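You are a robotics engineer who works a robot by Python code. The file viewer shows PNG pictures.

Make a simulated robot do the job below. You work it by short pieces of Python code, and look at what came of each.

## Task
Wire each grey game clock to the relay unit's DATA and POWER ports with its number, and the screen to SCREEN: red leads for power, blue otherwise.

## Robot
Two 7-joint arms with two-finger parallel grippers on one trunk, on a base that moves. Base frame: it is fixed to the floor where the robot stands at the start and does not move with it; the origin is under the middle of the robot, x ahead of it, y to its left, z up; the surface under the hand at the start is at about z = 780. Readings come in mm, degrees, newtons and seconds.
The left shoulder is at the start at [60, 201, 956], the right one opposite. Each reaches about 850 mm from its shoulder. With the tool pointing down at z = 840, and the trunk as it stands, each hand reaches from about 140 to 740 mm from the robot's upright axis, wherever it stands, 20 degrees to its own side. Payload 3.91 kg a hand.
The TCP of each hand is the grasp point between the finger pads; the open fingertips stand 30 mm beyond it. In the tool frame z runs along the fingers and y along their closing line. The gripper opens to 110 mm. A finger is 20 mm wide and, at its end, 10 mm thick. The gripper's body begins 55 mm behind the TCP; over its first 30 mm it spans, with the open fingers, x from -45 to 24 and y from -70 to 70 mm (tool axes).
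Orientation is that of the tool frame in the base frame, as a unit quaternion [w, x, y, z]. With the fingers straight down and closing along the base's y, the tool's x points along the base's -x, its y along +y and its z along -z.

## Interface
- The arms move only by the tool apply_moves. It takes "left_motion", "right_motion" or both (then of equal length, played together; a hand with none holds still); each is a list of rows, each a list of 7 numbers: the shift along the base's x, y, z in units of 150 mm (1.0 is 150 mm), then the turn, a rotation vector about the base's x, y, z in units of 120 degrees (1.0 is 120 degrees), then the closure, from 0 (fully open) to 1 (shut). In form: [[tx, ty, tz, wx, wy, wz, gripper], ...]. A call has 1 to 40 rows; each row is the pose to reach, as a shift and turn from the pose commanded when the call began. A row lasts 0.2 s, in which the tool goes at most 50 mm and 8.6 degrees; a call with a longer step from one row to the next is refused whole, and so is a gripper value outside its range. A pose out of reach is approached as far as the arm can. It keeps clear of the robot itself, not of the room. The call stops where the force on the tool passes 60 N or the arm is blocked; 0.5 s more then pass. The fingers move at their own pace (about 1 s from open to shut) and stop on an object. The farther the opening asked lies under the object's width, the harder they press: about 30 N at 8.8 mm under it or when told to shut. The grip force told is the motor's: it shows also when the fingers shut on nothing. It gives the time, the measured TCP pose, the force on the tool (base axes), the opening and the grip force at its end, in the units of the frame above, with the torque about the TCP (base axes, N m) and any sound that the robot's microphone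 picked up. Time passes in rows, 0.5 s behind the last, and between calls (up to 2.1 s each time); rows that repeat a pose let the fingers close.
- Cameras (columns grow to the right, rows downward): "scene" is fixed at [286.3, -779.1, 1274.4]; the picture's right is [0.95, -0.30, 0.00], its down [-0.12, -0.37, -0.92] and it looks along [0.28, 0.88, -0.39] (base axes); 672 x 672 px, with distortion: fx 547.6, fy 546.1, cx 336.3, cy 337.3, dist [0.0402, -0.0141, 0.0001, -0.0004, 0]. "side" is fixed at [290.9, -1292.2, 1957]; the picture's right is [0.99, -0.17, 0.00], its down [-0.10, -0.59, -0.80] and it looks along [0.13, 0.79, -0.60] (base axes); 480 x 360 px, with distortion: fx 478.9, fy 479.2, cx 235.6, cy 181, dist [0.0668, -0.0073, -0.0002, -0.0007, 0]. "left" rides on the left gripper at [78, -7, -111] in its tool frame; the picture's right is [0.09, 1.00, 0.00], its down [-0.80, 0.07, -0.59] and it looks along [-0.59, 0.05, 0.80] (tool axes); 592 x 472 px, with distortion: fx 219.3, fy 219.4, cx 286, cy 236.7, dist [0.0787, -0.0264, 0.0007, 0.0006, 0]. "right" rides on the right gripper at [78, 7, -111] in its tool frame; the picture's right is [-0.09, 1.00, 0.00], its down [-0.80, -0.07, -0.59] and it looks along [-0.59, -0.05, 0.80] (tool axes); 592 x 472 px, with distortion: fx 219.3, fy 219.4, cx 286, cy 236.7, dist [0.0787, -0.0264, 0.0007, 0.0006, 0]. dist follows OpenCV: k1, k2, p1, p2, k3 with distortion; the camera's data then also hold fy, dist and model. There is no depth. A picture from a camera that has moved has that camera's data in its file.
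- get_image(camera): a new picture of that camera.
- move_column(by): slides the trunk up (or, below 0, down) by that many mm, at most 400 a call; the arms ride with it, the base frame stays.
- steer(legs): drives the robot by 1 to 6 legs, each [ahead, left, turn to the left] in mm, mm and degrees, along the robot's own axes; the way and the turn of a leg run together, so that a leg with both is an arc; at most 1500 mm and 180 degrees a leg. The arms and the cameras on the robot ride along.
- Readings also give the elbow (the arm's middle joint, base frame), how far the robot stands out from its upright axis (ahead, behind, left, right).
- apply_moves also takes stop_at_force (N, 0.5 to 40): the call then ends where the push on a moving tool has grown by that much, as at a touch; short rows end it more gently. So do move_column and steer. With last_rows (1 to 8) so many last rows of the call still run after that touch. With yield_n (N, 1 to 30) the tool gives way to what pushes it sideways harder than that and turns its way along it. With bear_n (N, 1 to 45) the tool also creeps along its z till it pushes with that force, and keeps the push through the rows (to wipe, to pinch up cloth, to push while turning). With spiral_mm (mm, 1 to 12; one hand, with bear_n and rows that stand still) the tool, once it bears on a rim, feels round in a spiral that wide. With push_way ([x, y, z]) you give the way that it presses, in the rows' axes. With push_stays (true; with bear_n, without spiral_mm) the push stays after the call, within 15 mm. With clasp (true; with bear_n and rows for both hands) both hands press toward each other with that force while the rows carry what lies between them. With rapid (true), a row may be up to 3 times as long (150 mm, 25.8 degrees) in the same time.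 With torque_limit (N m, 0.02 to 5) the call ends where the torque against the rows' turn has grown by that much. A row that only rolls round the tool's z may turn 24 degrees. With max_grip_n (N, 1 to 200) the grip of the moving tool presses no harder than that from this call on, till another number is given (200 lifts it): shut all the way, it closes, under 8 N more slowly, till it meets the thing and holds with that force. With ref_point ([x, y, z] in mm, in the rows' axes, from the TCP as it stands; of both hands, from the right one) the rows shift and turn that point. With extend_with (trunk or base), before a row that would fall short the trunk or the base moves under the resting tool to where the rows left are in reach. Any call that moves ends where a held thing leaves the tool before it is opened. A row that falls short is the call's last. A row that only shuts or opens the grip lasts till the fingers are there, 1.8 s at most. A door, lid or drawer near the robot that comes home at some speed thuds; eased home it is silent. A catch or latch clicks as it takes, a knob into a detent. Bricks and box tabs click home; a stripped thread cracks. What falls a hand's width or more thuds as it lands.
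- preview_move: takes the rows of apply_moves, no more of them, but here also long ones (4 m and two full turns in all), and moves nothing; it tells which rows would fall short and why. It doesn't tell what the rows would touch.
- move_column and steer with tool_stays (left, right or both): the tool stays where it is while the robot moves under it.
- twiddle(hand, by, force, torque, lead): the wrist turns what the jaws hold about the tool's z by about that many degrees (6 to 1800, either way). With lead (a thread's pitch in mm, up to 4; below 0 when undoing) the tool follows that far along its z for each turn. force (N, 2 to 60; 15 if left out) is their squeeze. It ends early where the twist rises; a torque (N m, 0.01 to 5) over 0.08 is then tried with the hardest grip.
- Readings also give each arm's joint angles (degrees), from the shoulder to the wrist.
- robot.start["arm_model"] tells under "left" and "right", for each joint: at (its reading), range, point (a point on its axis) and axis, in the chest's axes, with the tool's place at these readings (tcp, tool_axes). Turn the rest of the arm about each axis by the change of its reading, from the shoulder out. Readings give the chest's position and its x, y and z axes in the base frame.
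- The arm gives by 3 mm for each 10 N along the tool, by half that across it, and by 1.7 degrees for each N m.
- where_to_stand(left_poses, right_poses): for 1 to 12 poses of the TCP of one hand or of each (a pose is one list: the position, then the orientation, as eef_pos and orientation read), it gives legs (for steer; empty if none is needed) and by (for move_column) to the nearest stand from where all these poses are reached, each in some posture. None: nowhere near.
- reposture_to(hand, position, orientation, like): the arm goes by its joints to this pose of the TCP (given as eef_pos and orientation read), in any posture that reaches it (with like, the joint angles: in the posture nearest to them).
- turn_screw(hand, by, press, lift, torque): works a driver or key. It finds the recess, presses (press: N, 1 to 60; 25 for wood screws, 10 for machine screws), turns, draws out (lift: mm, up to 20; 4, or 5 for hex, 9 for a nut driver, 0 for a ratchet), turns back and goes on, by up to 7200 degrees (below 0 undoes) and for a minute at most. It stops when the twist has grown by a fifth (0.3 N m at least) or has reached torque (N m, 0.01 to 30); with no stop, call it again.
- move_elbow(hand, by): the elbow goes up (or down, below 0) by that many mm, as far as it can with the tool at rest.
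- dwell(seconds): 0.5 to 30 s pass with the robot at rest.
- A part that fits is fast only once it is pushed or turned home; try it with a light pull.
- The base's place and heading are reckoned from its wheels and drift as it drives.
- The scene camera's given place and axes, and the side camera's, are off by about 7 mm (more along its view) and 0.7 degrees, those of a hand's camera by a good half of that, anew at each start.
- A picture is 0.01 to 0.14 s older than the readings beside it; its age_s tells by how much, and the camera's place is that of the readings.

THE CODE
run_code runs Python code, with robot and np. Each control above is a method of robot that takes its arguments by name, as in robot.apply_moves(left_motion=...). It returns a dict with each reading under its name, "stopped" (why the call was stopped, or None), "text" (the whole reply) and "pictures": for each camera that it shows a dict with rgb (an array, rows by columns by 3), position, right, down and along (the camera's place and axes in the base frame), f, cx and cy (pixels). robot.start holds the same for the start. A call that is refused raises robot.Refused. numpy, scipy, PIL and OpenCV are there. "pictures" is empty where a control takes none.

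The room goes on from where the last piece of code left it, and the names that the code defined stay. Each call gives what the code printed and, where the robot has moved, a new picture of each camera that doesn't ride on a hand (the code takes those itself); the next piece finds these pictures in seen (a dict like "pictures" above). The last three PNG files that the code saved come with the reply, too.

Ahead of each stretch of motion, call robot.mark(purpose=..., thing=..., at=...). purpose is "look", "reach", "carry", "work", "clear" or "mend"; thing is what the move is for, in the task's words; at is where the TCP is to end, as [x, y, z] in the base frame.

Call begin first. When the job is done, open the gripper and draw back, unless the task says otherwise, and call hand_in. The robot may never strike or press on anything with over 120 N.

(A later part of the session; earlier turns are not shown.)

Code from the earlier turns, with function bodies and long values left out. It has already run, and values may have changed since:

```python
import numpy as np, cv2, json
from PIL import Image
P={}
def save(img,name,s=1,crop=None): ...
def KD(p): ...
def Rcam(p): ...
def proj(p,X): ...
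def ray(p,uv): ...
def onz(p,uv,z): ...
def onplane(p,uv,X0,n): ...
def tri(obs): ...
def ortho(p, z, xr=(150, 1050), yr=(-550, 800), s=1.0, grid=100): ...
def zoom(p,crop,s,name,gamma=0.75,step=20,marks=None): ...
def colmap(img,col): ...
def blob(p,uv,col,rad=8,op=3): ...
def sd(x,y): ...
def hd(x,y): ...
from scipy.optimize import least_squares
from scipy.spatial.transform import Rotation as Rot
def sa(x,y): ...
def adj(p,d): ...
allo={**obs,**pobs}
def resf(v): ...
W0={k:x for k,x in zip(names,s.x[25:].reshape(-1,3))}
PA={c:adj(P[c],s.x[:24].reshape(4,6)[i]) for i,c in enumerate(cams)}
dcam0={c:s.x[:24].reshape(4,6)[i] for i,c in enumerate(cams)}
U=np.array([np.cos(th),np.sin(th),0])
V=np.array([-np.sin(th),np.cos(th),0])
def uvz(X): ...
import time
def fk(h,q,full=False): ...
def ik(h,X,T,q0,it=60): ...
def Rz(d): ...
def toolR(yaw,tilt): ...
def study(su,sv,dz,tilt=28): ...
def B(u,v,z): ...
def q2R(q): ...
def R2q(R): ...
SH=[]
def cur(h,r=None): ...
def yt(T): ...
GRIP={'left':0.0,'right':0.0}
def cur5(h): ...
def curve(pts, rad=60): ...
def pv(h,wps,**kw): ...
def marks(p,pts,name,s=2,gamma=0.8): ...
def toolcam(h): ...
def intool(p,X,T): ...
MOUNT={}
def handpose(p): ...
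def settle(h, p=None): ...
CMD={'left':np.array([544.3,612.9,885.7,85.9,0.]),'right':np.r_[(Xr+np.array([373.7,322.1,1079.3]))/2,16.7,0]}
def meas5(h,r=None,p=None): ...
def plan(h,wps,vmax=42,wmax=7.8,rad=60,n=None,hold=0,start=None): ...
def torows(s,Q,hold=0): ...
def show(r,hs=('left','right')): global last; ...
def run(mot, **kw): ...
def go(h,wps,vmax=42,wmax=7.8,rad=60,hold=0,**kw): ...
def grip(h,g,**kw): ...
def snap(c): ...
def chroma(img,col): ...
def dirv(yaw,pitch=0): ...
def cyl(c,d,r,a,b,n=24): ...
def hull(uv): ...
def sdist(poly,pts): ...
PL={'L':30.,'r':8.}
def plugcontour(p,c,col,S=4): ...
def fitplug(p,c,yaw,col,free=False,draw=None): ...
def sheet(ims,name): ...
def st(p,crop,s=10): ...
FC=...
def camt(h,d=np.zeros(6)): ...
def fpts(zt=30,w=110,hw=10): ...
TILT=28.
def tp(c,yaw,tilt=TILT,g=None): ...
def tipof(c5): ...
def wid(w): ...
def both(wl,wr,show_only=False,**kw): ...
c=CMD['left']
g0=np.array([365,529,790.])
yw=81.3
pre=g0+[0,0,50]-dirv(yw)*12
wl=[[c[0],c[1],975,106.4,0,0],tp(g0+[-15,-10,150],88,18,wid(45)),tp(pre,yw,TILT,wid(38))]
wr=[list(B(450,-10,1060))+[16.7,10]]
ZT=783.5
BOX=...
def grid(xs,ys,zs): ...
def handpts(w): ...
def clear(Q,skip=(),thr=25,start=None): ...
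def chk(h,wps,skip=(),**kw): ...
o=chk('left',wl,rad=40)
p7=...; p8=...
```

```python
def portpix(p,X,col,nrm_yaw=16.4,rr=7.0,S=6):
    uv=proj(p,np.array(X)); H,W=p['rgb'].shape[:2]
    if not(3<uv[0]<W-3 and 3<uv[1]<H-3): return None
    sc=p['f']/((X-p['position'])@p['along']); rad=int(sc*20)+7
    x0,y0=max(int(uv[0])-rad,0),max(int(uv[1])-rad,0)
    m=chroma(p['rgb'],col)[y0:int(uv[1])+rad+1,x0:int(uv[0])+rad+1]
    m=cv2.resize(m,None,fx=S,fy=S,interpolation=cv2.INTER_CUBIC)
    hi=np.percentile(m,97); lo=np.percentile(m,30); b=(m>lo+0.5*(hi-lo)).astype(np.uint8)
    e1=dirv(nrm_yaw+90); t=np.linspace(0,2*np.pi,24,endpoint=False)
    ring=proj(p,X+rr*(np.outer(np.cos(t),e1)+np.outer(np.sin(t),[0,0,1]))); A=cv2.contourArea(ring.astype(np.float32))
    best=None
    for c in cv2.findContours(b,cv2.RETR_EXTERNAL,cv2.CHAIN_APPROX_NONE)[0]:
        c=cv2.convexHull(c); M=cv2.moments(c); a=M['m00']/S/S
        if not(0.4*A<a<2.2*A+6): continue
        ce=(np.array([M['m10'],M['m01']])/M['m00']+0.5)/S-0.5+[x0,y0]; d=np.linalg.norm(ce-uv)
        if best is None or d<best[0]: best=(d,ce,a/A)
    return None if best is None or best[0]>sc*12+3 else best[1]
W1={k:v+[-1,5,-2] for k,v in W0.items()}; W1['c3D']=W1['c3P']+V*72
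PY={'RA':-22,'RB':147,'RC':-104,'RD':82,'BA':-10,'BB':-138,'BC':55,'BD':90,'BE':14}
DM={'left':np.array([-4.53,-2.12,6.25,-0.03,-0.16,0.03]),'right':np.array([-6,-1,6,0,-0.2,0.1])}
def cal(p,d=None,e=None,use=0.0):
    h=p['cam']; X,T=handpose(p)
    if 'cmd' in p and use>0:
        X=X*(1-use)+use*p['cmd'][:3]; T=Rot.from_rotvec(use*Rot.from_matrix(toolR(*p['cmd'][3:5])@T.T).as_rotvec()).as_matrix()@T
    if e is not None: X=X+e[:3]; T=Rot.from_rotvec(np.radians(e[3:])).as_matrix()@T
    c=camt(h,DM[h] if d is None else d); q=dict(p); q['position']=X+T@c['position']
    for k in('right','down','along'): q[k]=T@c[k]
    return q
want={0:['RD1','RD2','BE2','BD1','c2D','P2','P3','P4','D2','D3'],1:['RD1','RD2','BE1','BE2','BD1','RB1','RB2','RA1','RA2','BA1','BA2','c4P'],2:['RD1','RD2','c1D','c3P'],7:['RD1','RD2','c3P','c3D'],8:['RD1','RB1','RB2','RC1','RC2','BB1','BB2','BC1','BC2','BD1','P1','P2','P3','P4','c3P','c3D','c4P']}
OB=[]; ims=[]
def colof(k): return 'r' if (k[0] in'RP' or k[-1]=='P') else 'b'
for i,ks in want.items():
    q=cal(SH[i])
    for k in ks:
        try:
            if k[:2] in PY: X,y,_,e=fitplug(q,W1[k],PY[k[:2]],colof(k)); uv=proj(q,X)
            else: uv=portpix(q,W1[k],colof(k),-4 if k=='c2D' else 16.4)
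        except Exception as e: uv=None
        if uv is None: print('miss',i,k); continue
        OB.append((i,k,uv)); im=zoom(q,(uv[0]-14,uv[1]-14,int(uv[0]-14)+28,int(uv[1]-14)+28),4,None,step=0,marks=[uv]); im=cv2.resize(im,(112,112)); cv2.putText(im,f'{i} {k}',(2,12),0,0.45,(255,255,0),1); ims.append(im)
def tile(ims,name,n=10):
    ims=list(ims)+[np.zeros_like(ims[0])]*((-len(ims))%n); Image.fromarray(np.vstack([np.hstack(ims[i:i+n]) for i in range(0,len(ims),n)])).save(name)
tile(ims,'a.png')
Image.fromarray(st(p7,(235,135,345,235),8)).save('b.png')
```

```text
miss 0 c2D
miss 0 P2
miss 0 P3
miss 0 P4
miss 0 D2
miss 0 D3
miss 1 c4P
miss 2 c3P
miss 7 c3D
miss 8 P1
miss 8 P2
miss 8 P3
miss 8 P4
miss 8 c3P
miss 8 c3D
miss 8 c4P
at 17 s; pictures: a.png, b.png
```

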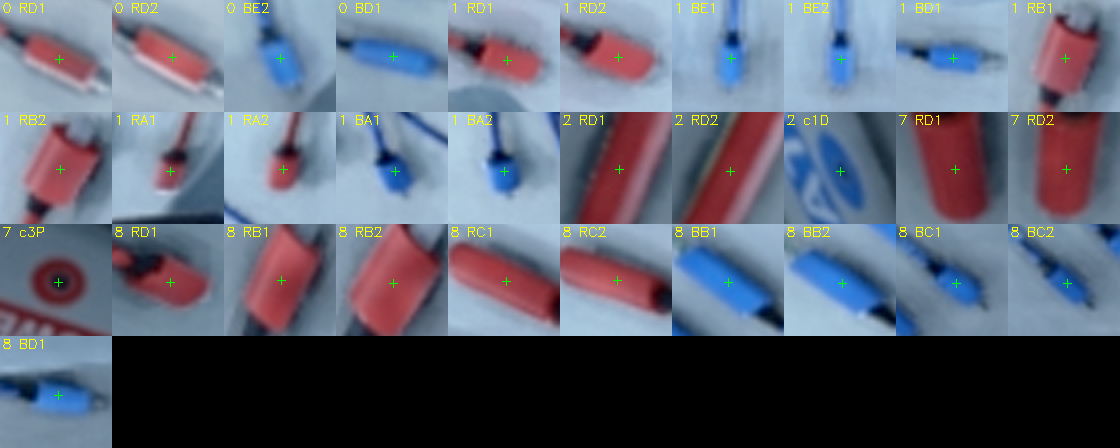

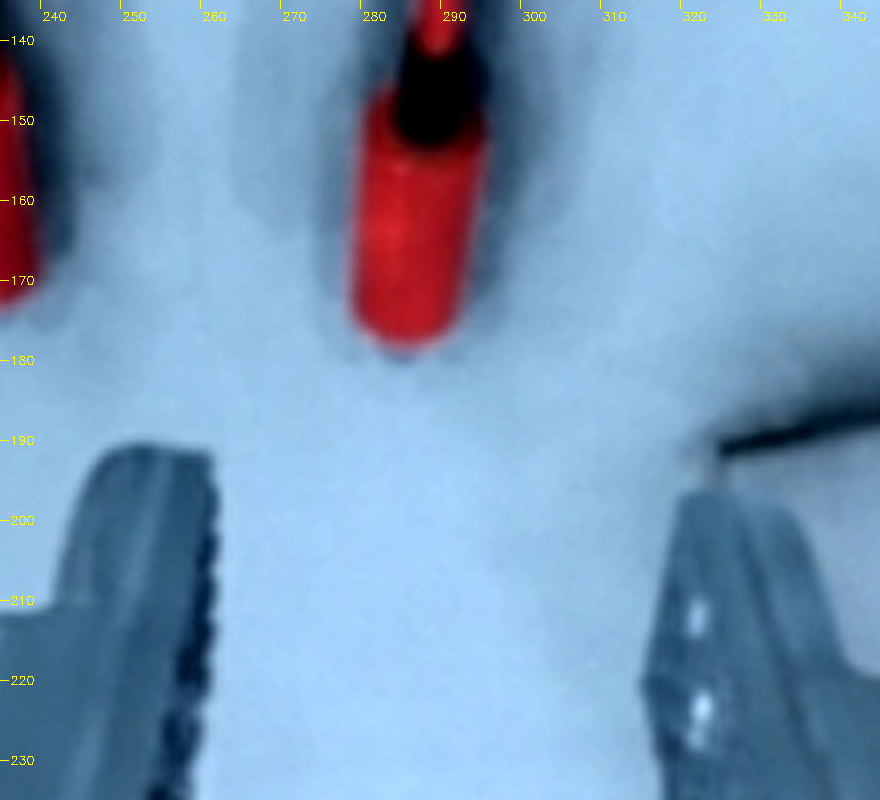

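```python
a=st(p8,(290,240,400,275),8); b=st(p8,(480,225,590,260),8); c_=st(SH[0],(0,252,110,292),8); d=st(p8,(300,95,410,120),8)
e=st(p7,(130,245,185,280),8); f=st(SH[2],(195,168,250,203),8)
Image.fromarray(np.vstack([a,b,c_,d,np.hstack([e,f])])).save('a.png')
```

```text
at 17 s; pictures: a.png
```

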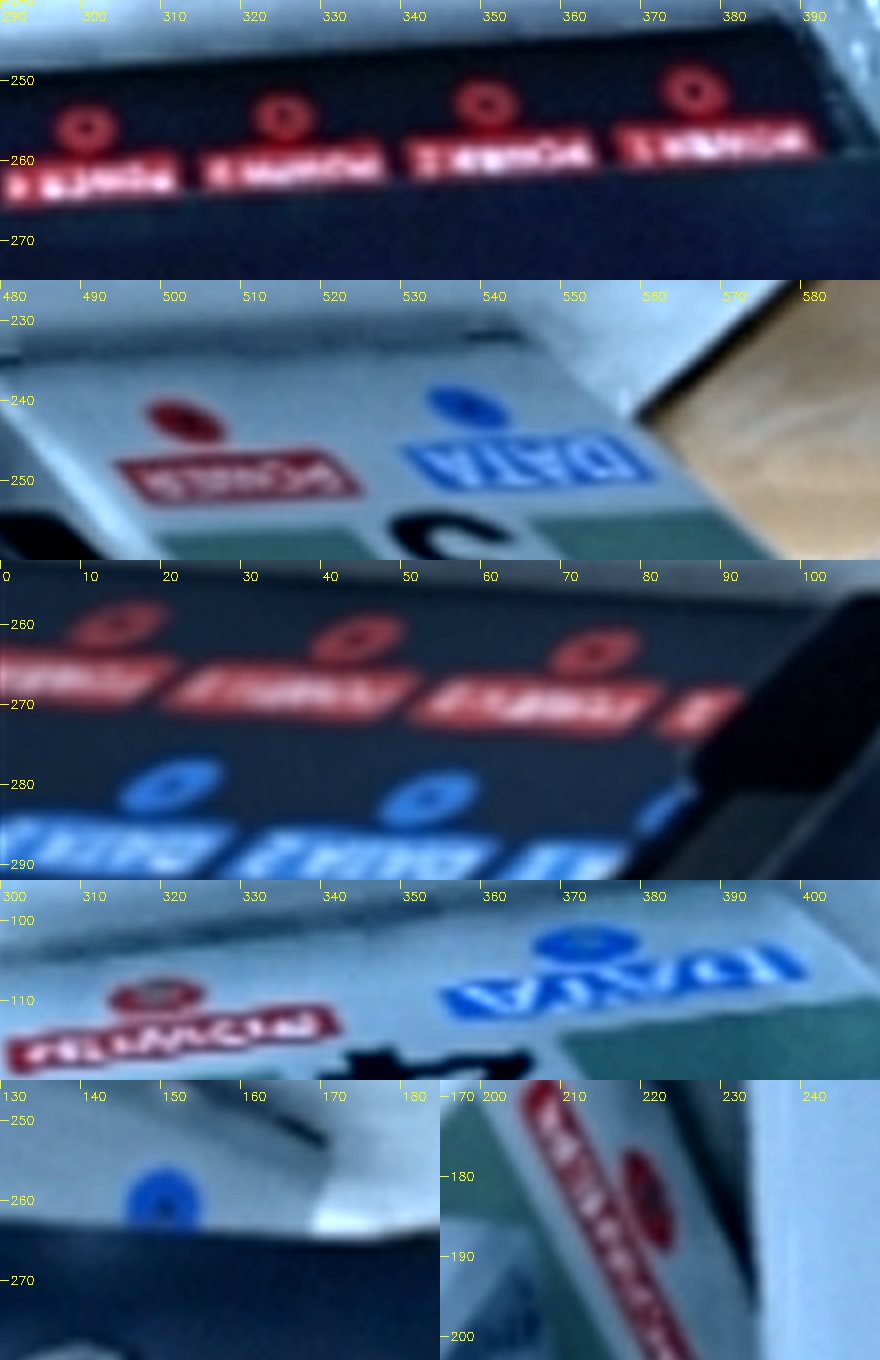

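```python
OB+=[(8,k,np.array(v)) for k,v in {'P4':(300.75,256.0),'P3':(325.5,254.6),'P2':(350.9,253.0),'P1':(376.8,251.4),'c3P':(503.25,242.6),'c3D':(538.4,241.0),'c4P':(319.6,109.5),'c4D':(373.3,103.0)}.items()]
OB+=[(0,k,np.array(v)) for k,v in {'P4':(14.75,260.1),'P3':(44.6,261.75),'P2':(74.4,263.5),'D3':(21.4,280.4),'D2':(53.75,281.9)}.items()]
OB+=[(7,'c3D',np.array((150.4,260.9))),(2,'c3P',np.array((221.0,183.1)))]
for h in('left','right'): P[h]['cam']=h
FO=[('left',110,[0,1,2,3],FC['left']),('right',110,[0,1,2,3],FC['right']),('left',38,[0,2,3],[(261.5,191.3),(319.8,196.5),(315,220.5)])]
def runBA(OB,usefing=True,sp=0.8,sr=0.15,verbose=True,extra=None):
    O=[(c,k,np.array(allo[k][c])) for k in allo for c in allo[k] if k!='tabcorner']+list(OB)
    names=sorted({o[1] for o in O}); pics=['left','right']+sorted({o[0] for o in OB})
    ni={k:i for i,k in enumerate(names)}; byp={}
    for c,k,uv in O: byp.setdefault(c,[]).append((ni[k],uv,k))
    byp={c:(np.array([a[0] for a in l]),np.array([a[1] for a in l]),np.array([0.7 if a[2][:2] in PY else 0.35 for a in l])*(1.3 if isinstance(c,str) else 1)) for c,l in byp.items()}
    n0=12+12+3+4; n1=n0+6*len(pics)
    def drift(q,g):
        R=Rz(g[2]); q=dict(q); q['position']=R@q['position']+[g[0],g[1],0]
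        for k in('right','down','along'): q[k]=R@q[k]
        return q
    def camsof(v):
        dm={'left':v[0:6],'right':v[6:12]}; g=v[24:27]; C={'scene':drift(adj(P['scene'],v[12:18]),g),'side':drift(adj(P['side'],v[18:24]),g)}
        for j,i in enumerate(pics):
            e=v[n0+6*j:n0+6*j+6]
            C[i]=drift(cal(P[i],dm[i],e),g) if isinstance(i,str) else cal(SH[i],dm[SH[i]['cam']],e,0.5)
        return dm,C
    def f(v,parts=False):
        dm,C=camsof(v); X=v[n1:].reshape(-1,3); zp,zt,dw,hw=v[27:31]; r=[]; pr_={}
        for c,(idx,uv,sg) in byp.items():
            e=proj(C[c],X[idx])-uv; pr_[c]=e; r.append((e/sg[:,None]).ravel())
        if parts: return pr_
        for h in dm: r+=[MOUNT[h][1]@dm[h][:3]/[2.5,2.5,5],dm[h][3:]/0.3]
        for a in(12,18): r+=[v[a:a+3]/6,v[a+3:a+6]/0.45]
        r.append(v[24:27]/[8,8,0.6]); e=v[n0:n1].reshape(-1,6); r+=[(e[:,:3]/sp).ravel(),(e[:,3:]/sr).ravel()]
        r.append([(zt-30)/3,dw/1.0,(hw-10)/1])
        if usefing:
            for h,w,ii,uv in FO: r.append(((proj(camt(h,dm[h]),fpts(zt,w+dw,hw)[ii])-uv)/0.4).ravel())
        I={k:X[ni[k]] for k in names}
        r.append([(I[k][2]-zp)/0.5 for k in names if k[:2] in PY])
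        r.append([(I[a][2]-I['D1'][2])/0.15 for a in['D2','D3','D4','DS']]+[(I[a][2]-I['P1'][2])/0.15 for a in['P2','P3','P4']]+[(I[a][2]-I['c1D'][2])/0.15 for a in['c1P','c3P','c3D','c4D','c4P']])
        r+=[(I['D'+a]-I['P'+a])[:2]/0.15 for a in '1234']+[(I[a]+I[c]-2*I[b])[:2]/0.15 for a,b,c in [('D1','D2','D3'),('D2','D3','D4'),('D3','D4','DS')]]
        sp_=[np.linalg.norm(I[c+'P']-I[c+'D']) for c in('c1','c3','c4')]; r.append([(sp_[0]-sp_[1])/0.15,(sp_[2]-sp_[1])/0.15])
        return np.concatenate([np.ravel(a) for a in r])
    v0=np.r_[DM['left'],DM['right'],dcam0['scene'],dcam0['side'],0,0,0,791,30,0,10,np.zeros(6*len(pics)),np.ravel([W1[k] for k in names])]
    s=least_squares(f,v0,loss='soft_l1',x_scale='jac',max_nfev=25); v=s.x
    J=s.jac; sdv=np.sqrt(np.diag(np.linalg.pinv(J.T@J)))
    dm,C=camsof(v); W={k:v[n1:].reshape(-1,3)[ni[k]] for k in names}
    if verbose:
        for j,h in enumerate(dm): print(h,dm[h],'+-',sdv[6*j:6*j+6])
        print('drift',v[24:27],'zp,zt,dw,hw',v[27:31],sdv[27:31],'cost',s.cost,len(s.fun))
        for c,e in f(v,True).items(): print(c,'rms',np.sqrt((e**2).mean()).round(2),end='; ')
        print(); print(v[n0:n1].reshape(-1,6))
        print({k:uvz(W[k]).round(1).tolist() for k in W})
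    return dm,C,W,v
t0=time.time()
ba0=runBA(OB,False); print(time.time()-t0)
ba1=runBA(OB,True)
```

```text
left [-3.23 -0.8   2.19  0.06 -0.11  0.04] +- [1.46 1.55 2.61 0.15 0.18 0.17]
right [-8.61  0.62  5.1   0.15 -0.1   0.08] +- [2.   1.91 2.6  0.12 0.18 0.16]
drift [0.28 0.58 0.4 ] zp,zt,dw,hw [789.71  30.    -0.    10.  ] [2.34 3.   1.   1.  ] cost 29.018397624638723 373
scene rms 0.29; side rms 0.32; left rms 0.33; right rms 0.39; 0 rms 0.22; 1 rms 0.22; 2 rms 0.22; 7 rms 0.32; 8 rms 0.16; 
[[-0.24 -0.23 -0.11 -0.11  0.1  -0.06]
 [ 0.28  0.34 -0.4  -0.01  0.02  0.05]
 [ 0.19 -0.01 -0.06  0.03  0.   -0.1 ]
 [ 0.08 -0.09  0.1   0.01 -0.01 -0.03]
 [-0.44  0.57  0.17  0.03  0.09 -0.04]
 [ 0.2  -0.25 -0.1   0.07 -0.17  0.46]
 [-0.08 -0.13  0.3  -0.02 -0.02 -0.05]]
{'BA1': [785.1, -395.1, 789.7], 'BA2': [759.8, -429.5, 789.8], 'BB1': [513.3, -398.9, 789.7], 'BB2': [531.4, -445.7, 789.6], 'BC1': [686.3, -16.5, 789.7], 'BC2': [709.6, -54.0, 789.7], 'BD1': [653.8, 66.4, 789.6], 'BE1': [711.2, 284.5, 789.6], 'BE2': [710.8, 237.9, 789.6], 'D1': [793.1, 185.0, 867.2], 'D2': [793.3, 124.0, 867.2], 'D3': [793.6, 63.0, 867.2], 'D4': [793.8, 2.0, 867.2], 'DS': [794.1, -59.0, 867.2], 'P1': [793.1, 185.0, 813.1], 'P2': [793.3, 124.0, 813.1], 'P3': [793.6, 63.0, 813.1], 'P4': [793.8, 2.0, 813.1], 'RA1': [714.8, -225.5, 789.8], 'RA2': [688.0, -262.8, 789.8], 'RB1': [409.0, -130.8, 789.7], 'RB2': [369.9, -163.6, 789.7], 'RC1': [402.6, -318.6, 790.0], 'RC2': [428.5, -356.2, 789.6], 'RD1': [545.4, 386.8, 789.7], 'RD2': [502.7, 406.4, 789.9], 'S': [857.0, 52.3, 950.8], 'c1D': [797.2, 359.0, 812.8], 'c1P': [795.0, 287.4, 812.8], 'c3D': [787.4, 526.9, 812.7], 'c3P': [787.1, 455.2, 812.8], 'c4D': [470.4, 110.5, 812.8], 'c4P': [471.2, 38.8, 812.8]}
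9.117275953292847
left [-3.67 -1.87  1.82  0.06 -0.07  0.07] +- [0.63 0.43 2.22 0.13 0.16 0.12]
right [-7.79 -1.21  5.16  0.12 -0.18  0.14] +- [0.56 0.4  2.22 0.11 0.16 0.11]
drift [0.41 0.97 0.37] zp,zt,dw,hw [789.49  27.62   1.55   9.75] [2.19 2.29 0.51 0.12] cost 34.77102814282344 395
scene rms 0.29; side rms 0.32; left rms 0.32; right rms 0.4; 0 rms 0.28; 1 rms 0.22; 2 rms 0.22; 7 rms 0.45; 8 rms 0.16; 
[[-0.29 -0.21 -0.01 -0.09  0.09 -0.06]
 [ 0.37  0.38 -0.5  -0.02  0.01  0.07]
 [ 0.24  0.21 -0.05  0.05 -0.02 -0.11]
 [ 0.17  0.13  0.3   0.05 -0.02 -0.02]
 [-0.46  0.04  0.19 -0.02  0.07 -0.03]
 [-0.   -0.66 -0.42  0.05 -0.15  0.45]
 [ 0.01  0.15  0.35 -0.04 -0.01 -0.04]]
{'BA1': [784.8, -397.1, 789.4], 'BA2': [759.4, -431.5, 789.5], 'BB1': [512.8, -400.6, 789.4], 'BB2': [530.8, -447.3, 789.3], 'BC1': [686.5, -18.1, 789.5], 'BC2': [709.8, -55.6, 789.5], 'BD1': [654.1, 64.8, 789.4], 'BE1': [712.0, 283.3, 789.4], 'BE2': [711.4, 236.6, 789.4], 'D1': [793.7, 183.5, 867.1], 'D2': [793.9, 122.5, 867.1], 'D3': [794.0, 61.4, 867.1], 'D4': [794.2, 0.3, 867.1], 'DS': [794.4, -60.7, 867.0], 'P1': [793.7, 183.5, 812.9], 'P2': [793.9, 122.5, 812.9], 'P3': [794.0, 61.4, 812.9], 'P4': [794.2, 0.3, 812.9], 'RA1': [714.6, -227.4, 789.6], 'RA2': [687.7, -264.7, 789.6], 'RB1': [408.7, -132.2, 789.5], 'RB2': [369.6, -164.9, 789.4], 'RC1': [402.0, -320.0, 789.7], 'RC2': [428.0, -357.7, 789.4], 'RD1': [546.0, 386.1, 789.5], 'RD2': [503.4, 405.7, 789.7], 'S': [857.2, 50.4, 950.8], 'c1D': [798.5, 358.1, 812.5], 'c1P': [796.1, 286.3, 812.5], 'c3D': [788.7, 526.4, 812.4], 'c3P': [788.3, 454.6, 812.5], 'c4D': [470.4, 109.2, 812.5], 'c4P': [471.1, 37.3, 812.5]}
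at 17 s; pictures: none, as the robot has not moved
```

```python
DM=dict(ba1[0]); WW=dict(ba1[2]); PA['scene']=ba1[1]['scene']; PA['side']=ba1[1]['side']
D=[]
X,y,_,e=fitplug(cal(p7,use=1.0),WW['RD2'],81.3,'r',draw=D); print(X,y,e); sheet(D,'a.png')
ZTAB={'left':783.1,'right':783.1}
g=np.array([X[0],X[1],ZTAB['left']+4.7+0.3])-dirv(y)*0.5
r=go('left',[tp(g+[0,0,22],y),tp(g,y)],vmax=16,rad=10,hold=3)
p9=snap('left'); Image.fromarray(st(p9,(235,155,345,255),6)).save('b.png')
```

```text
[368.59 531.94 789.7 ] 81.14493896347 1.3188610753110843
Traceback (most recent call last):
  File "code24", line 4, in <module>
    X,y,_,e=fitplug(cal(p7,use=1.0),WW['RD2'],81.3,'r',draw=D); print(X,y,e); sheet(D,'a.png')
                                                                              ~~~~~^^^^^^^^^^^
  File "code16", line 48, in sheet
    ims=[i for i in ims if i is not None]; Image.fromarray(np.hstack(ims)).save(name)
                                                           ~~~~~~~~~^^^^^
ValueError: need at least one array to concatenate
at 17 s; pictures: none, as the robot has not moved
```

```python
def fitplug(p,c,yaw,col,free=False,draw=None,z=None):
    c=np.array(c,float); pts,ce=plugcontour(p,c,col); c0=onz(p,ce,c[2])
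    hp=hull(pts); pts=pts[np.abs(sdist(hp,pts))<0.7]
    def f(v):
        r,L=(v[3],v[4]) if free else (PL['r'],PL['L'])
        return np.r_[sdist(hull(proj(p,cyl(np.r_[v[:2],c[2]],dirv(v[2]),r,-L/2,L/2))),pts)-(0 if free else v[3]),0 if free else v[3]*2]
    best=None
    for dy in(0,-25,25):
        s=least_squares(f,[c0[0],c0[1],yaw+dy]+([6.3,26] if free else [0]),loss='soft_l1',f_scale=0.4,diff_step=1e-4)
        if best is None or s.cost<best.cost: best=s
    v=best.x; X=np.r_[v[:2],c[2]]
    if draw is not None:
        uv=proj(p,X); sc=p['f']/((X-p['position'])@p['along']); rad=int(sc*45)+4; z=360/(2*rad); x0,y0=int(uv[0])-rad,int(uv[1])-rad
        im=zoom(p,(x0,y0,x0+2*rad,y0+2*rad),z,None,step=0)
        r,L=(v[3],v[4]) if free else (PL['r'],PL['L'])
        for a in [cyl(X,dirv(v[2]),r,-L/2,L/2),cyl(X,dirv(v[2]),2,L/2,L/2+10)]:
            cv2.polylines(im,[((hull(proj(p,a))-[x0,y0])*z*16).astype(np.int32)],True,(0,255,0),1,cv2.LINE_AA,4)
        draw.append(cv2.resize(im,(360,360)))
    return X,v[2],v[3:],float(np.sqrt(np.mean(best.fun**2)))
D=[]
for k in('RD2','RD1'):
    print(fitplug(cal(p7,use=1.0),WW[k],81.3,'r',True))
    print(fitplug(cal(p7,use=1.0),WW[k],81.3,'r',draw=D))
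sheet(D,'a.png')
```

```text
(array([368.24, 529.66, 789.7 ]), np.float64(81.01255480540411), array([ 6.06, 20.96]), 0.31265401186382136)
(array([367.89, 527.45, 789.7 ]), np.float64(81.03320787827788), array([-0.4]), 1.026185536346811)
(array([414.47, 522.27, 789.52]), np.float64(79.97239806390854), array([ 6.11, 21.68]), 0.3852499378381061)
(array([414.21, 520.69, 789.52]), np.float64(79.98975981255077), array([-0.41]), 0.9440540703656545)
at 17 s; pictures: a.png
```

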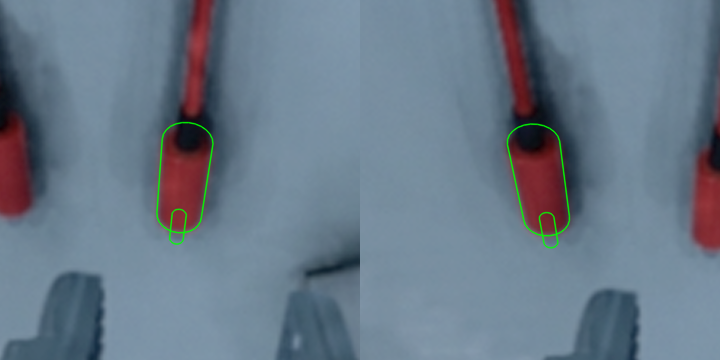

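```python
for j,(i,k,uv) in enumerate(OB):
    if k[:2] in PY and i in(7,):
        q=cal(SH[i],use=0.5); X,y,_,e=fitplug(q,WW[k],PY[k[:2]],colof(k)); OB[j]=(i,k,proj(q,X))
ba1=runBA(OB,True)
DM=dict(ba1[0]); WW=dict(ba1[2]); PA['scene']=ba1[1]['scene']; PA['side']=ba1[1]['side']
zp=ba1[3][27]
X,y,_,e=fitplug(cal(p7,use=1.0),np.r_[WW['RD2'][:2],zp],81.3,'r'); print(X,y,e,WW['RD2'])
ZTAB={'left':zp-6.3,'right':zp-6.3}
g=np.array([X[0],X[1],ZTAB['left']+4.7+0.3])-dirv(y)*0.5
r=go('left',[tp(g+[0,0,22],y),tp(g,y)],vmax=16,rad=10,hold=3)
p9=snap('left'); Image.fromarray(st(p9,(235,155,345,255),6)).save('b.png')
```

```text
left [-4.17 -1.94  4.61  0.04  0.03  0.06] +- [0.62 0.41 1.73 0.13 0.16 0.12]
right [-8.04 -1.26  7.93  0.12 -0.14  0.12] +- [0.55 0.39 1.72 0.11 0.15 0.11]
drift [0.82 0.31 0.41] zp,zt,dw,hw [786.23  30.09   1.28   9.72] [1.7  1.78 0.53 0.12] cost 28.980504058020475 395
scene rms 0.29; side rms 0.33; left rms 0.33; right rms 0.39; 0 rms 0.22; 1 rms 0.21; 2 rms 0.15; 7 rms 0.16; 8 rms 0.16; 
[[-0.27 -0.25  0.   -0.09  0.06 -0.05]
 [ 0.35  0.42 -0.47 -0.02  0.02  0.06]
 [ 0.2   0.14  0.04  0.02 -0.05 -0.08]
 [ 0.23  0.02  0.09  0.04 -0.03  0.  ]
 [-0.36 -0.11  0.11 -0.03  0.07  0.  ]
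 [ 0.04  0.08 -0.12  0.03 -0.02  0.17]
 [-0.13 -0.13  0.23 -0.04 -0.01 -0.04]]
{'BA1': [785.5, -397.6, 786.2], 'BA2': [760.2, -432.1, 786.3], 'BB1': [513.4, -401.2, 786.2], 'BB2': [531.5, -448.0, 786.1], 'BC1': [686.9, -18.3, 786.2], 'BC2': [710.3, -55.8, 786.2], 'BD1': [654.4, 64.6, 786.2], 'BE1': [712.1, 283.2, 786.2], 'BE2': [711.6, 236.5, 786.1], 'D1': [794.0, 183.5, 863.8], 'D2': [794.2, 122.4, 863.8], 'D3': [794.4, 61.3, 863.8], 'D4': [794.7, 0.2, 863.8], 'DS': [794.9, -60.9, 863.8], 'P1': [794.0, 183.5, 809.6], 'P2': [794.2, 122.4, 809.7], 'P3': [794.4, 61.3, 809.6], 'P4': [794.7, 0.2, 809.7], 'RA1': [715.2, -227.7, 786.4], 'RA2': [688.3, -265.1, 786.3], 'RB1': [409.1, -132.7, 786.2], 'RB2': [369.9, -165.4, 786.2], 'RC1': [402.5, -320.6, 786.5], 'RC2': [428.4, -358.4, 786.2], 'RD1': [546.0, 385.7, 786.2], 'RD2': [503.1, 405.3, 786.3], 'S': [857.9, 50.5, 947.6], 'c1D': [798.5, 358.0, 809.5], 'c1P': [796.0, 286.2, 809.5], 'c3D': [789.0, 526.4, 809.4], 'c3P': [788.3, 454.5, 809.5], 'c4D': [470.7, 109.0, 809.4], 'c4P': [471.4, 37.1, 809.4]}
[368.23 530.01 786.23] 81.05774209868672 1.0336651372888945 [368.17 530.85 786.3 ]
t 18.2 stop None | left uvz [497.1 390.3 811.8] yaw 81.1 tilt 28.1 dev [ 0.7 -0.8  0.4  0.1  0.1] F [0.6, 0.1, 5.2] T [0.05, 0.01, 0.06] w 37.7 g 0.2 q [-30  39  -7 115 -58  52 133]
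 pic 9 left dev [0.1 1.1 0.8 0.  0.3]
at 18 s; pictures: scene, side, b.png
```

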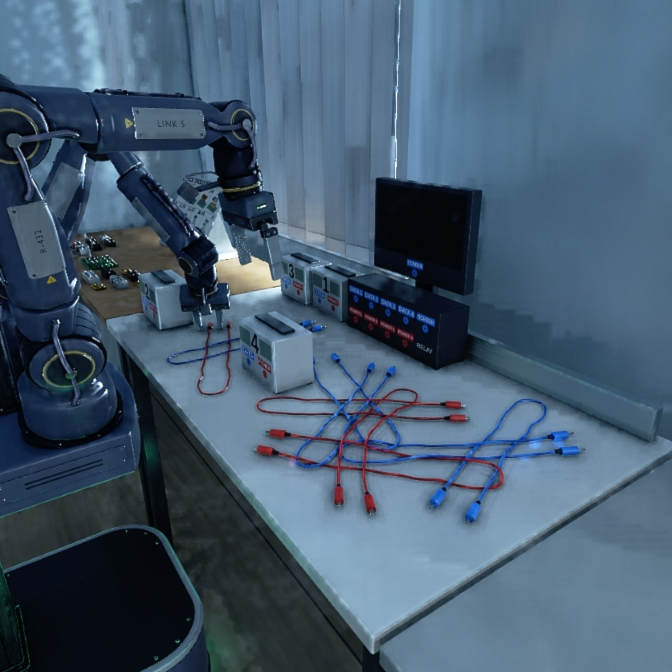

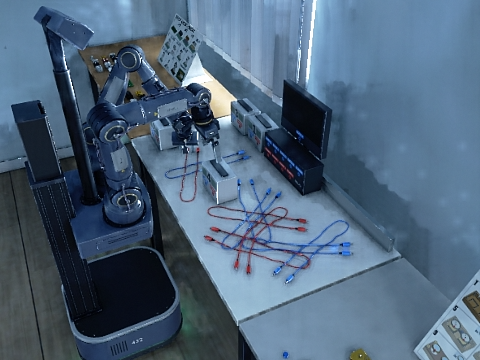

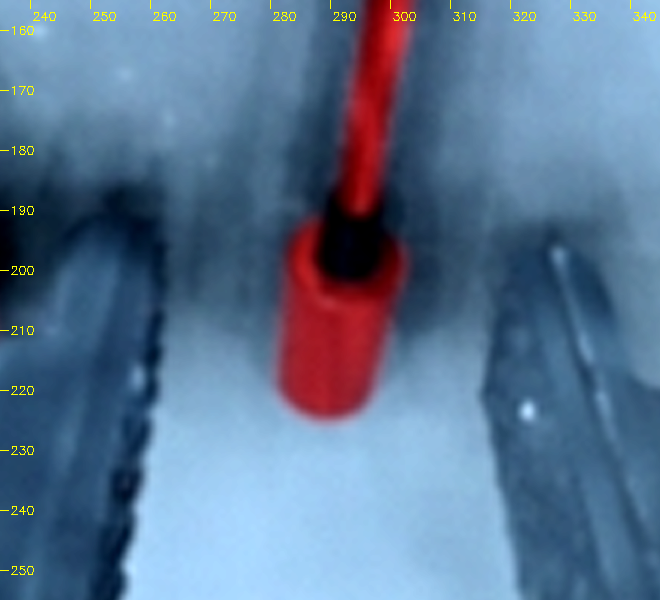

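```python
print(fitplug(cal(p9,use=0.5),np.r_[X[:2],786.8],81.3,'r'),tipof(CMD['left']))
c=CMD['left'].copy(); c[2]+=1.8
Q=np.array([np.r_[c,GRIP['left']],np.r_[c,1.0]])
r=run({'left':(torows(np.r_[CMD['left'],0],Q),Q)})
ZG={'left':tipof(CMD['left'])[2]}; print(ZG)
p10=snap('left'); Image.fromarray(st(p10,(235,155,345,255),6)).save('b.png')
```

```text
(array([367.19, 529.83, 786.8 ]), np.float64(81.17367018791208), array([-0.49]), 1.4064853325287343) [368.15 529.52 784.93]
t 19.1 stop None | left uvz [497.6 390.7 811.3] yaw 81.2 tilt 28.0 dev [ 1.  -0.3 -1.9  0.1 -0. ] F [0.8, 0.2, -0.2] T [0.01, 0.01, -0.02] w 11.4 g 29.8 q [-30  38  -7 115 -57  52 133]
{'left': np.float64(786.7253449793377)}
 pic 10 left dev [ 0.8 -0.1 -0.6 -0.1  0.2]
at 19 s; pictures: scene, side, b.png
```

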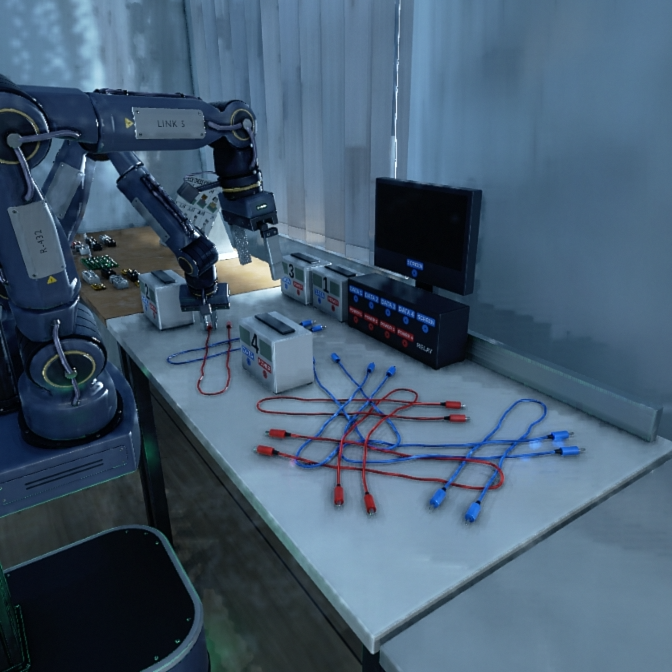

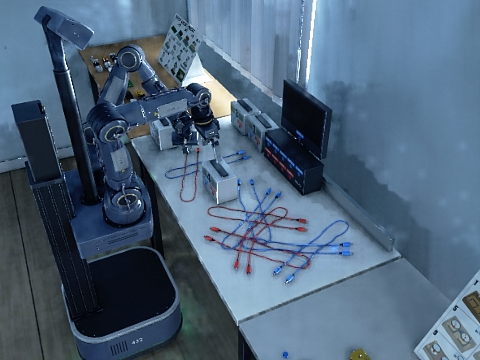

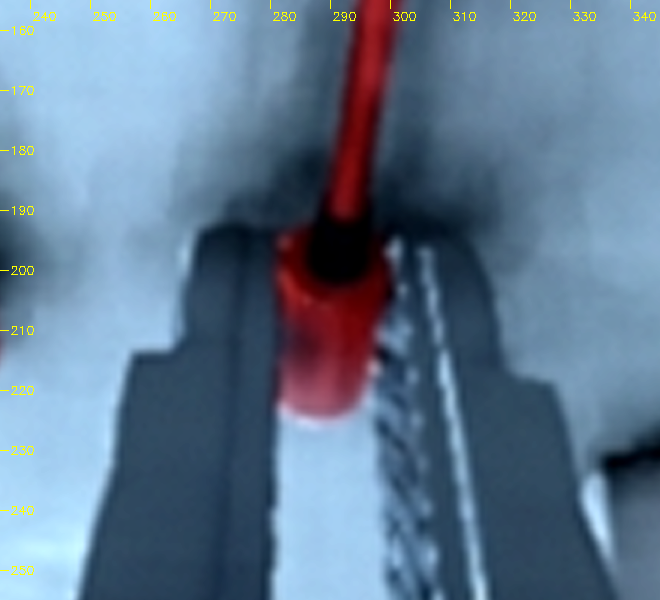

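```python
yp=15.9; pre=WW['c3P']-dirv(yp)*48+[0,0,0.5]
t0=tipof(CMD['left'])
wl=[tp(t0+[6,0,60],78),tp(pre-dirv(yp)*45+[0,0,40],22),tp(pre,yp)]
chk('left',wl,rad=40)
robot.mark(purpose='carry',thing='red lead to POWER of clock 3',at=tp(WW['c3P']-dirv(yp)*13,yp)[:3])
r=go('left',wl,rad=40,vmax=36,hold=2)
p11=snap('left'); save(p11['rgb'],'l.png',1.5); Image.fromarray(st(p11,(235,165,415,275),6)).save('b.png')
```

```text
left 11 rows clear: {('finger', 'table'): (6.0, 0), ('body', 'c2'): (17.8, 4)}
t 22.0 stop None | left uvz [725.  455.8 835.6] yaw 15.9 tilt 28.0 dev [-1.4  0.4 -0.9  0.  -0. ] F [-0.1, 0.7, 0.0] T [-0.01, 0.01, 0.0] w 11.4 g 29.6 q [  6  45  12  80 -50  35  31]
 pic 11 left dev [-1.5  0.7  0.8  0.1  0.1]
at 22 s; pictures: scene, side, l.png, b.png
```

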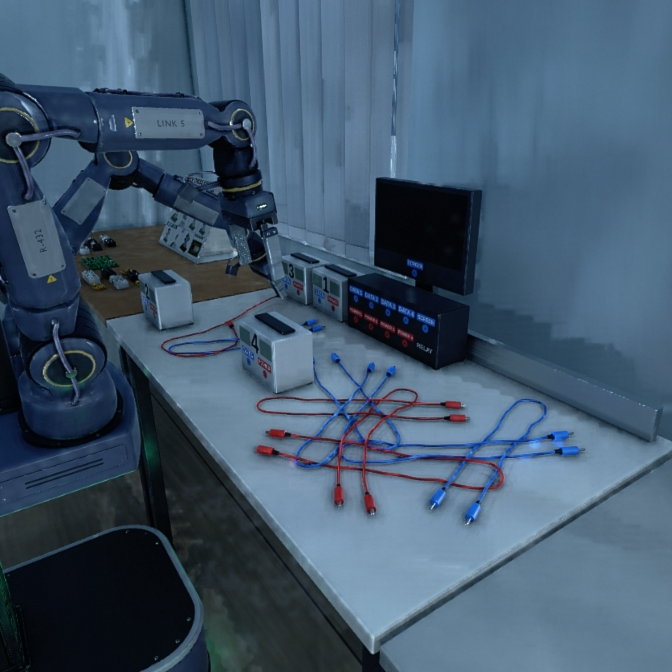

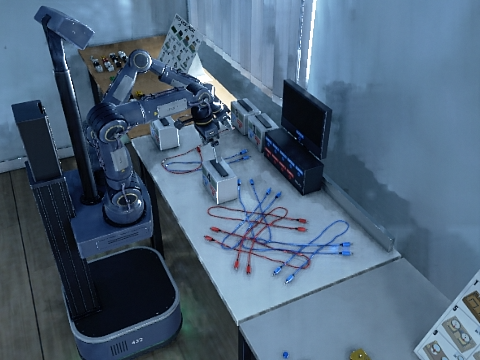

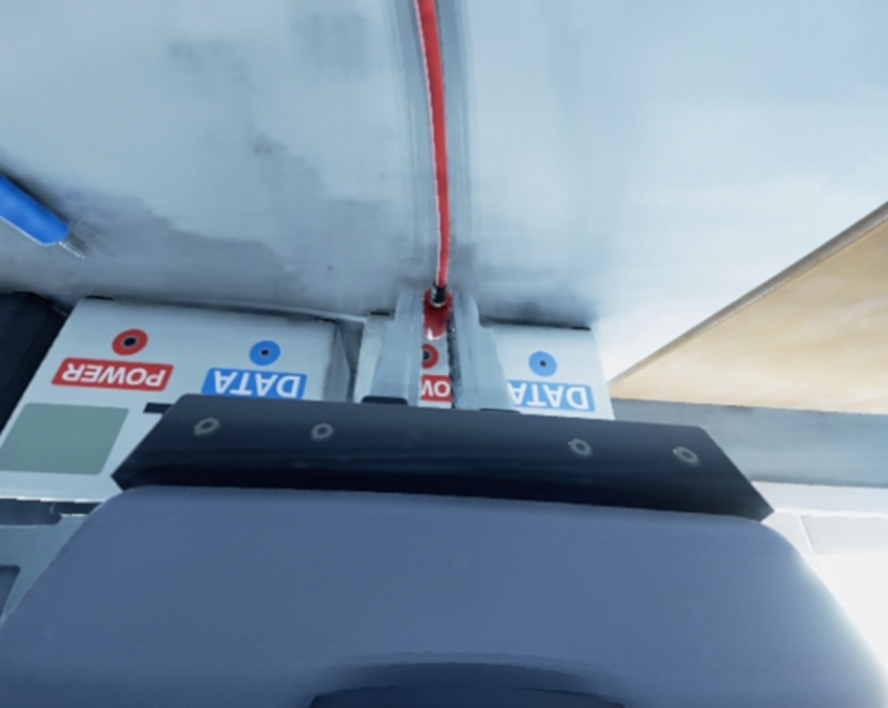

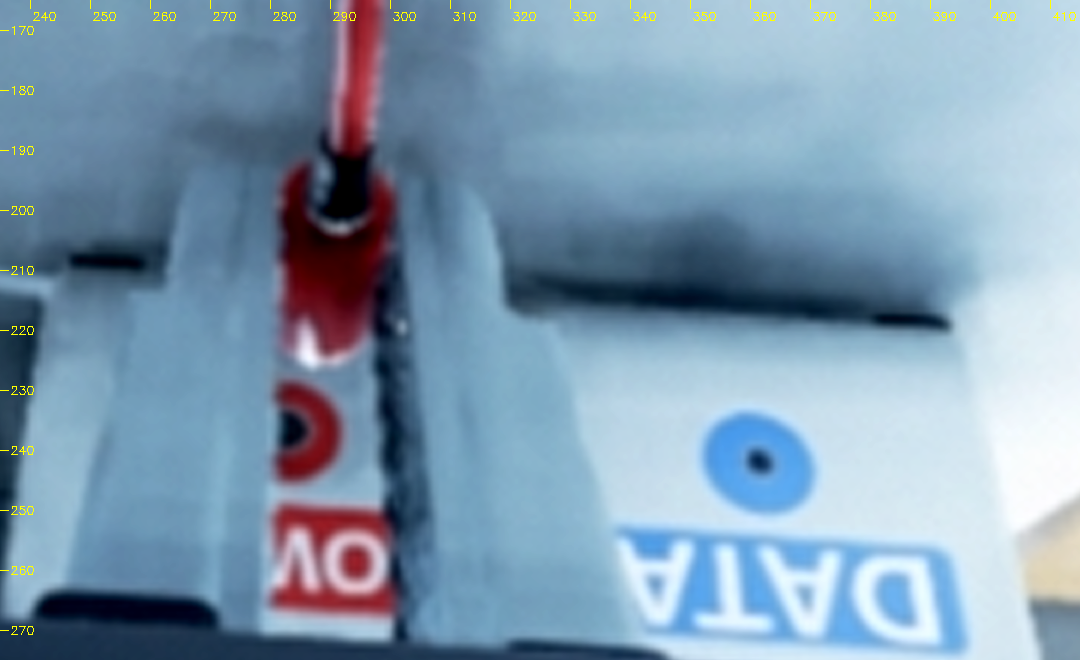

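```python
from scipy.ndimage import map_coordinates, gaussian_filter
def occl(h,w,uv,plug=True):
    # True where the hand hides the picture
    c=camt(h,DM[h]); m=np.zeros(len(uv),bool)
    for s in(-1,1):
        for a in (grid([-10,10],s*np.array([w/2+0.3,w/2+10]),[30,5]),grid([-10,10],s*np.array([w/2+0.3,w/2+17]),[8,-50])):
            m|=sdist(hull(proj(c,a)),uv)<1.2
    m|=sdist(hull(proj(c,grid([26,-10],[-70,70],[-55,-70]))),uv)<2
    if plug:
        d=toolR(0,TILT).T@np.array([1.,0,0]); m|=sdist(hull(proj(c,cyl(np.array([0,0,29.5]),d,6.2,-14,14))),uv)<1.5
    return m
RR={'r':8.2,'b':8.2}
def ringfit(q,X,col,yaw=16.4,w=11.4,plug=True,draw=None,search=7):
    m=gaussian_filter(chroma(q['rgb'],col),0.5); X=np.array(X,float)
    e1=dirv(yaw+90); t=np.linspace(0,2*np.pi,72,endpoint=False); cir=np.outer(np.cos(t),e1)+np.outer(np.sin(t),[0,0,1])
    c0=proj(q,X); ring=proj(q,X+RR[col]*cir)-c0; H,W=m.shape
    if not(8<c0[0]<W-8 and 8<c0[1]<H-8): return None
    samp=lambda P_: map_coordinates(m,[P_[...,1],P_[...,0]],order=1,mode='nearest')
    oc=(lambda P_: occl(q['cam'],w,P_,plug)) if q.get('cam') in('left','right') else (lambda P_: np.zeros(len(P_),bool))
    best=None
    for dx in np.arange(-search,search+.1,1.):
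        for dy in np.arange(-search,search+.1,1.):
            c=c0+[dx,dy]; sc=np.clip(samp(c+ring*0.8)-samp(c+ring*1.2),-0.1,0.5).mean()
            if best is None or sc>best[0]: best=(sc,c)
    c=best[1]; k=1.0; ss=np.linspace(0.7,1.3,31)
    for it in range(3):
        pr_=samp(c+ring[:,None]*ss[None,:,None]*k); ins=pr_[:,:6].mean(1); out=pr_[:,-6:].mean(1); amp=ins-out
        ok=(amp>0.5*np.percentile(amp,85))&~oc(c+ring*k*1.1)&~oc(c+ring*k*0.9)
        if ok.sum()<14: return None
        se=0.7+0.6*np.clip((pr_-out[:,None])/np.maximum(amp,1e-3)[:,None],0,1).mean(1)
        E=(c+ring*se[:,None]*k)[ok]
        s=least_squares(lambda v:np.r_[sdist(v[:2]+ring*v[2],E),(v[2]-1)*15],[c[0],c[1],k],loss='soft_l1',f_scale=0.25,diff_step=1e-5)
        c=s.x[:2]; k=s.x[2]
    if draw is not None:
        x0,y0=int(c[0])-20,int(c[1])-20; im=zoom(q,(x0,y0,x0+40,y0+40),6,None,step=0,marks=[c])
        for e in E: cv2.circle(im,tuple(((e-[x0,y0])*6).round().astype(int).tolist()),1,(0,255,0),-1)
        draw.append(im)
    return c,k,int(ok.sum()),float(np.sqrt(np.mean(s.fun**2)))
q=cal(p11,use=1.0); D=[]; F={}
for k in('c3P','c3D','c1D','c1P'):
    F[k]=ringfit(q,WW[k],colof(k),draw=D); X=onz(q,F[k][0],809.5); print(k,F[k],uvz(X),uvz(WW[k]))
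sheet(D,'a.png')
for a,b in(('c3P','c3D'),('c1P','c1D')):
    for z in(808,809.5,811): print(a,z,np.linalg.norm(onz(q,F[a][0],z)-onz(q,F[b][0],z)))
print('tip',uvz(tipof(CMD['left'])))
```

```text
c3P (array([282.8 , 236.67]), np.float64(0.9682888096784116), 39, 0.08665899176780616) [790.38 452.93 809.5 ] [788.31 454.49 809.47]
c3D (array([361.33, 242.09]), np.float64(0.9934938567984243), 72, 0.052308923748050594) [790.48 524.93 809.5 ] [788.96 526.35 809.43]
c1D (array([176.07, 234.74]), np.float64(1.0043251786958436), 72, 0.07471189217630676) [801.61 355.27 809.5 ] [798.51 358.03 809.45]
c1P (array([ 86.15, 227.55]), np.float64(1.0073021634644177), 72, 0.1163003695351154) [798.75 281.9  809.5 ] [796.05 286.21 809.46]
c3P 808 73.25267062682146
c3P 809.5 72.00025986948907
c3P 811 70.74784911215671
c1P 808 74.69932289115305
c1P 809.5 73.4221785255786
c1P 811 72.14503416000433
tip [740.31 454.91 809.97]
at 22 s; pictures: a.png
```

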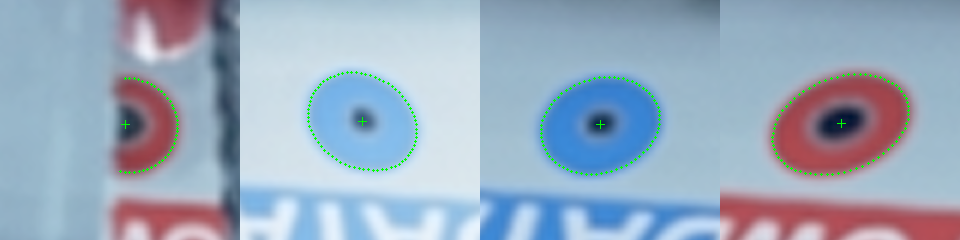

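```python
port=B(790.3,452.8,809.4); yp=16.3; f=dirv(yp)
robot.mark(purpose='work',thing='red plug into POWER of clock 3',at=tp(port-f*13.5,yp)[:3])
r=go('left',[tp(port-f*32,yp),tp(port-f*20,yp)],vmax=6,rad=4,hold=3)
p12=snap('left'); q=cal(p12,use=1.0)
for k in('c3D','c1D','c1P'):
    a=ringfit(q,WW[k],colof(k)); print(k,a,uvz(onz(q,a[0],809.5)))
Image.fromarray(st(p12,(235,165,415,275),5)).save('b.png')
```

```text
t 24.1 stop None | left uvz [755.3 453.3 835.1] yaw 16.2 tilt 27.6 dev [-1.   0.2 -0.8 -0.1 -0.4] F [-2.4, -1.6, -1.0] T [-0.07, 0.11, -0.04] w 11.4 g 30.0 q [  6  50  14  71 -48  39  27]
 pic 12 left dev [-1.   1.5  0.2 -0.1 -0.4]
c3D (array([377.64, 228.56]), np.float64(0.9930874329085522), 72, 0.039237967803998686) [791.91 525.21 809.5 ]
c1D (array([164.89, 218.41]), np.float64(1.0055677355479444), 72, 0.09709376445654944) [801.19 356.6  809.5 ]
c1P (array([ 59.35, 208.26]), np.float64(1.0070363191707599), 72, 0.168129879740485) [797.73 284.37 809.5 ]
at 24 s; pictures: scene, side, b.png
```

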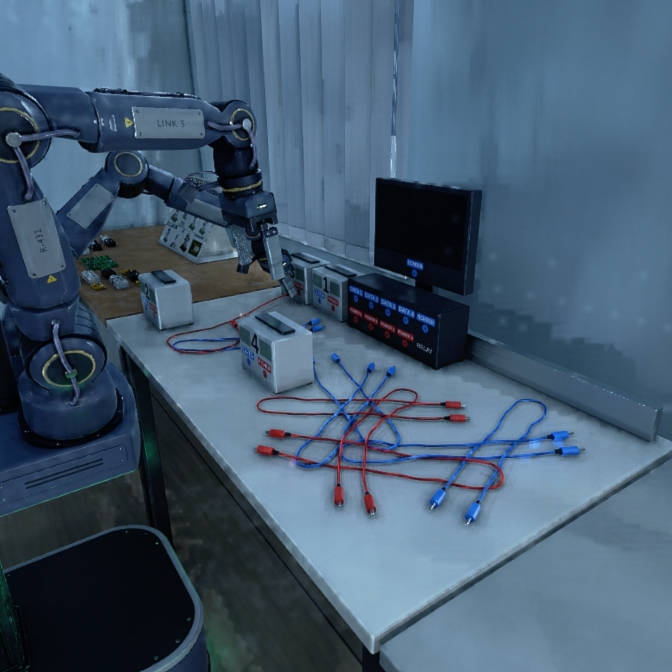

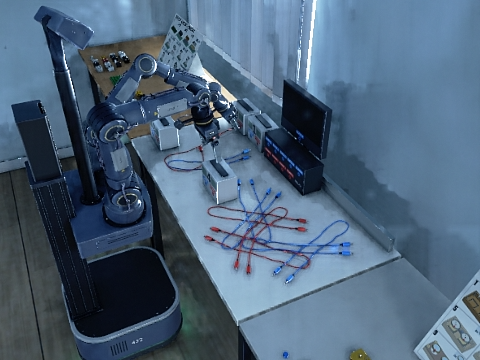

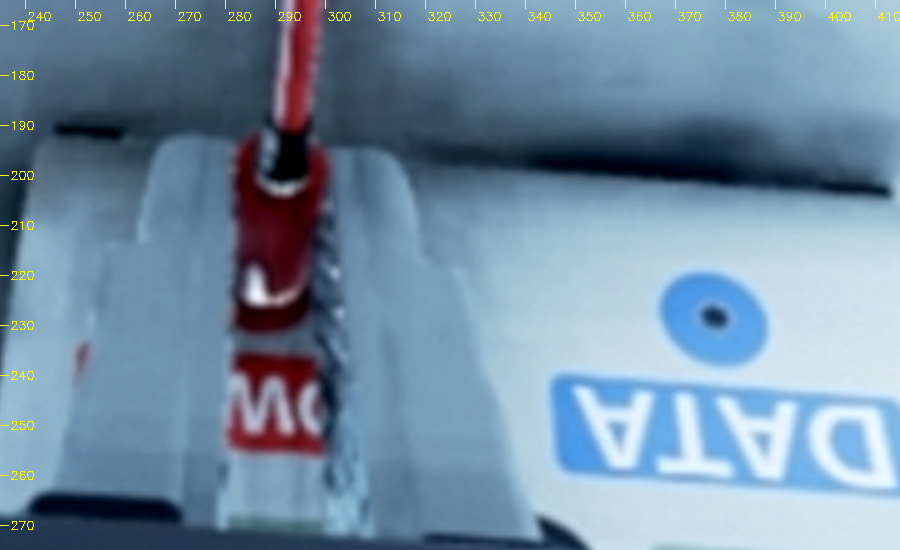

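```python
def fuvz(r,h): return uvz(np.array(r[h+'_wrist_force'])).round(1)
r=go('left',[tp(port-f*14,yp)],vmax=2.5,hold=3); print(fuvz(r,'left'))
p13=snap('left'); q=cal(p13,use=1.0)
for k in('c3D','c1D','c1P'):
    a=ringfit(q,WW[k],colof(k)); print(k,a,uvz(onz(q,a[0],809.5)))
Image.fromarray(st(p13,(235,165,415,275),5)).save('b.png')
```

```text
t 25.6 stop None | left uvz [760.5 452.  833.6] yaw 16.2 tilt 27.6 dev [-1.4 -1.3 -2.3 -0.1 -0.4] F [-5.6, -3.2, 0.4] T [-0.07, 0.13, -0.03] w 11.4 g 30.1 q [  6  51  14  70 -47  40  26]
[-6.3 -1.5  0.4]
 pic 13 left dev [-1.  -1.1  0.7 -0.1 -0.3]
c3D (array([379.7 , 226.55]), np.float64(0.9926053850299835), 72, 0.07261346854557696) [794.52 525.26 809.5 ]
c1D (array([163.5 , 214.94]), np.float64(1.0038450867334585), 72, 0.11221670647278338) [801.74 357.78 809.5 ]
c1P (array([ 54.57, 204.3 ]), np.float64(1.0084675732790176), 72, 0.16959789211128307) [798.38 285.37 809.5 ]
at 26 s; pictures: scene, side, b.png
```

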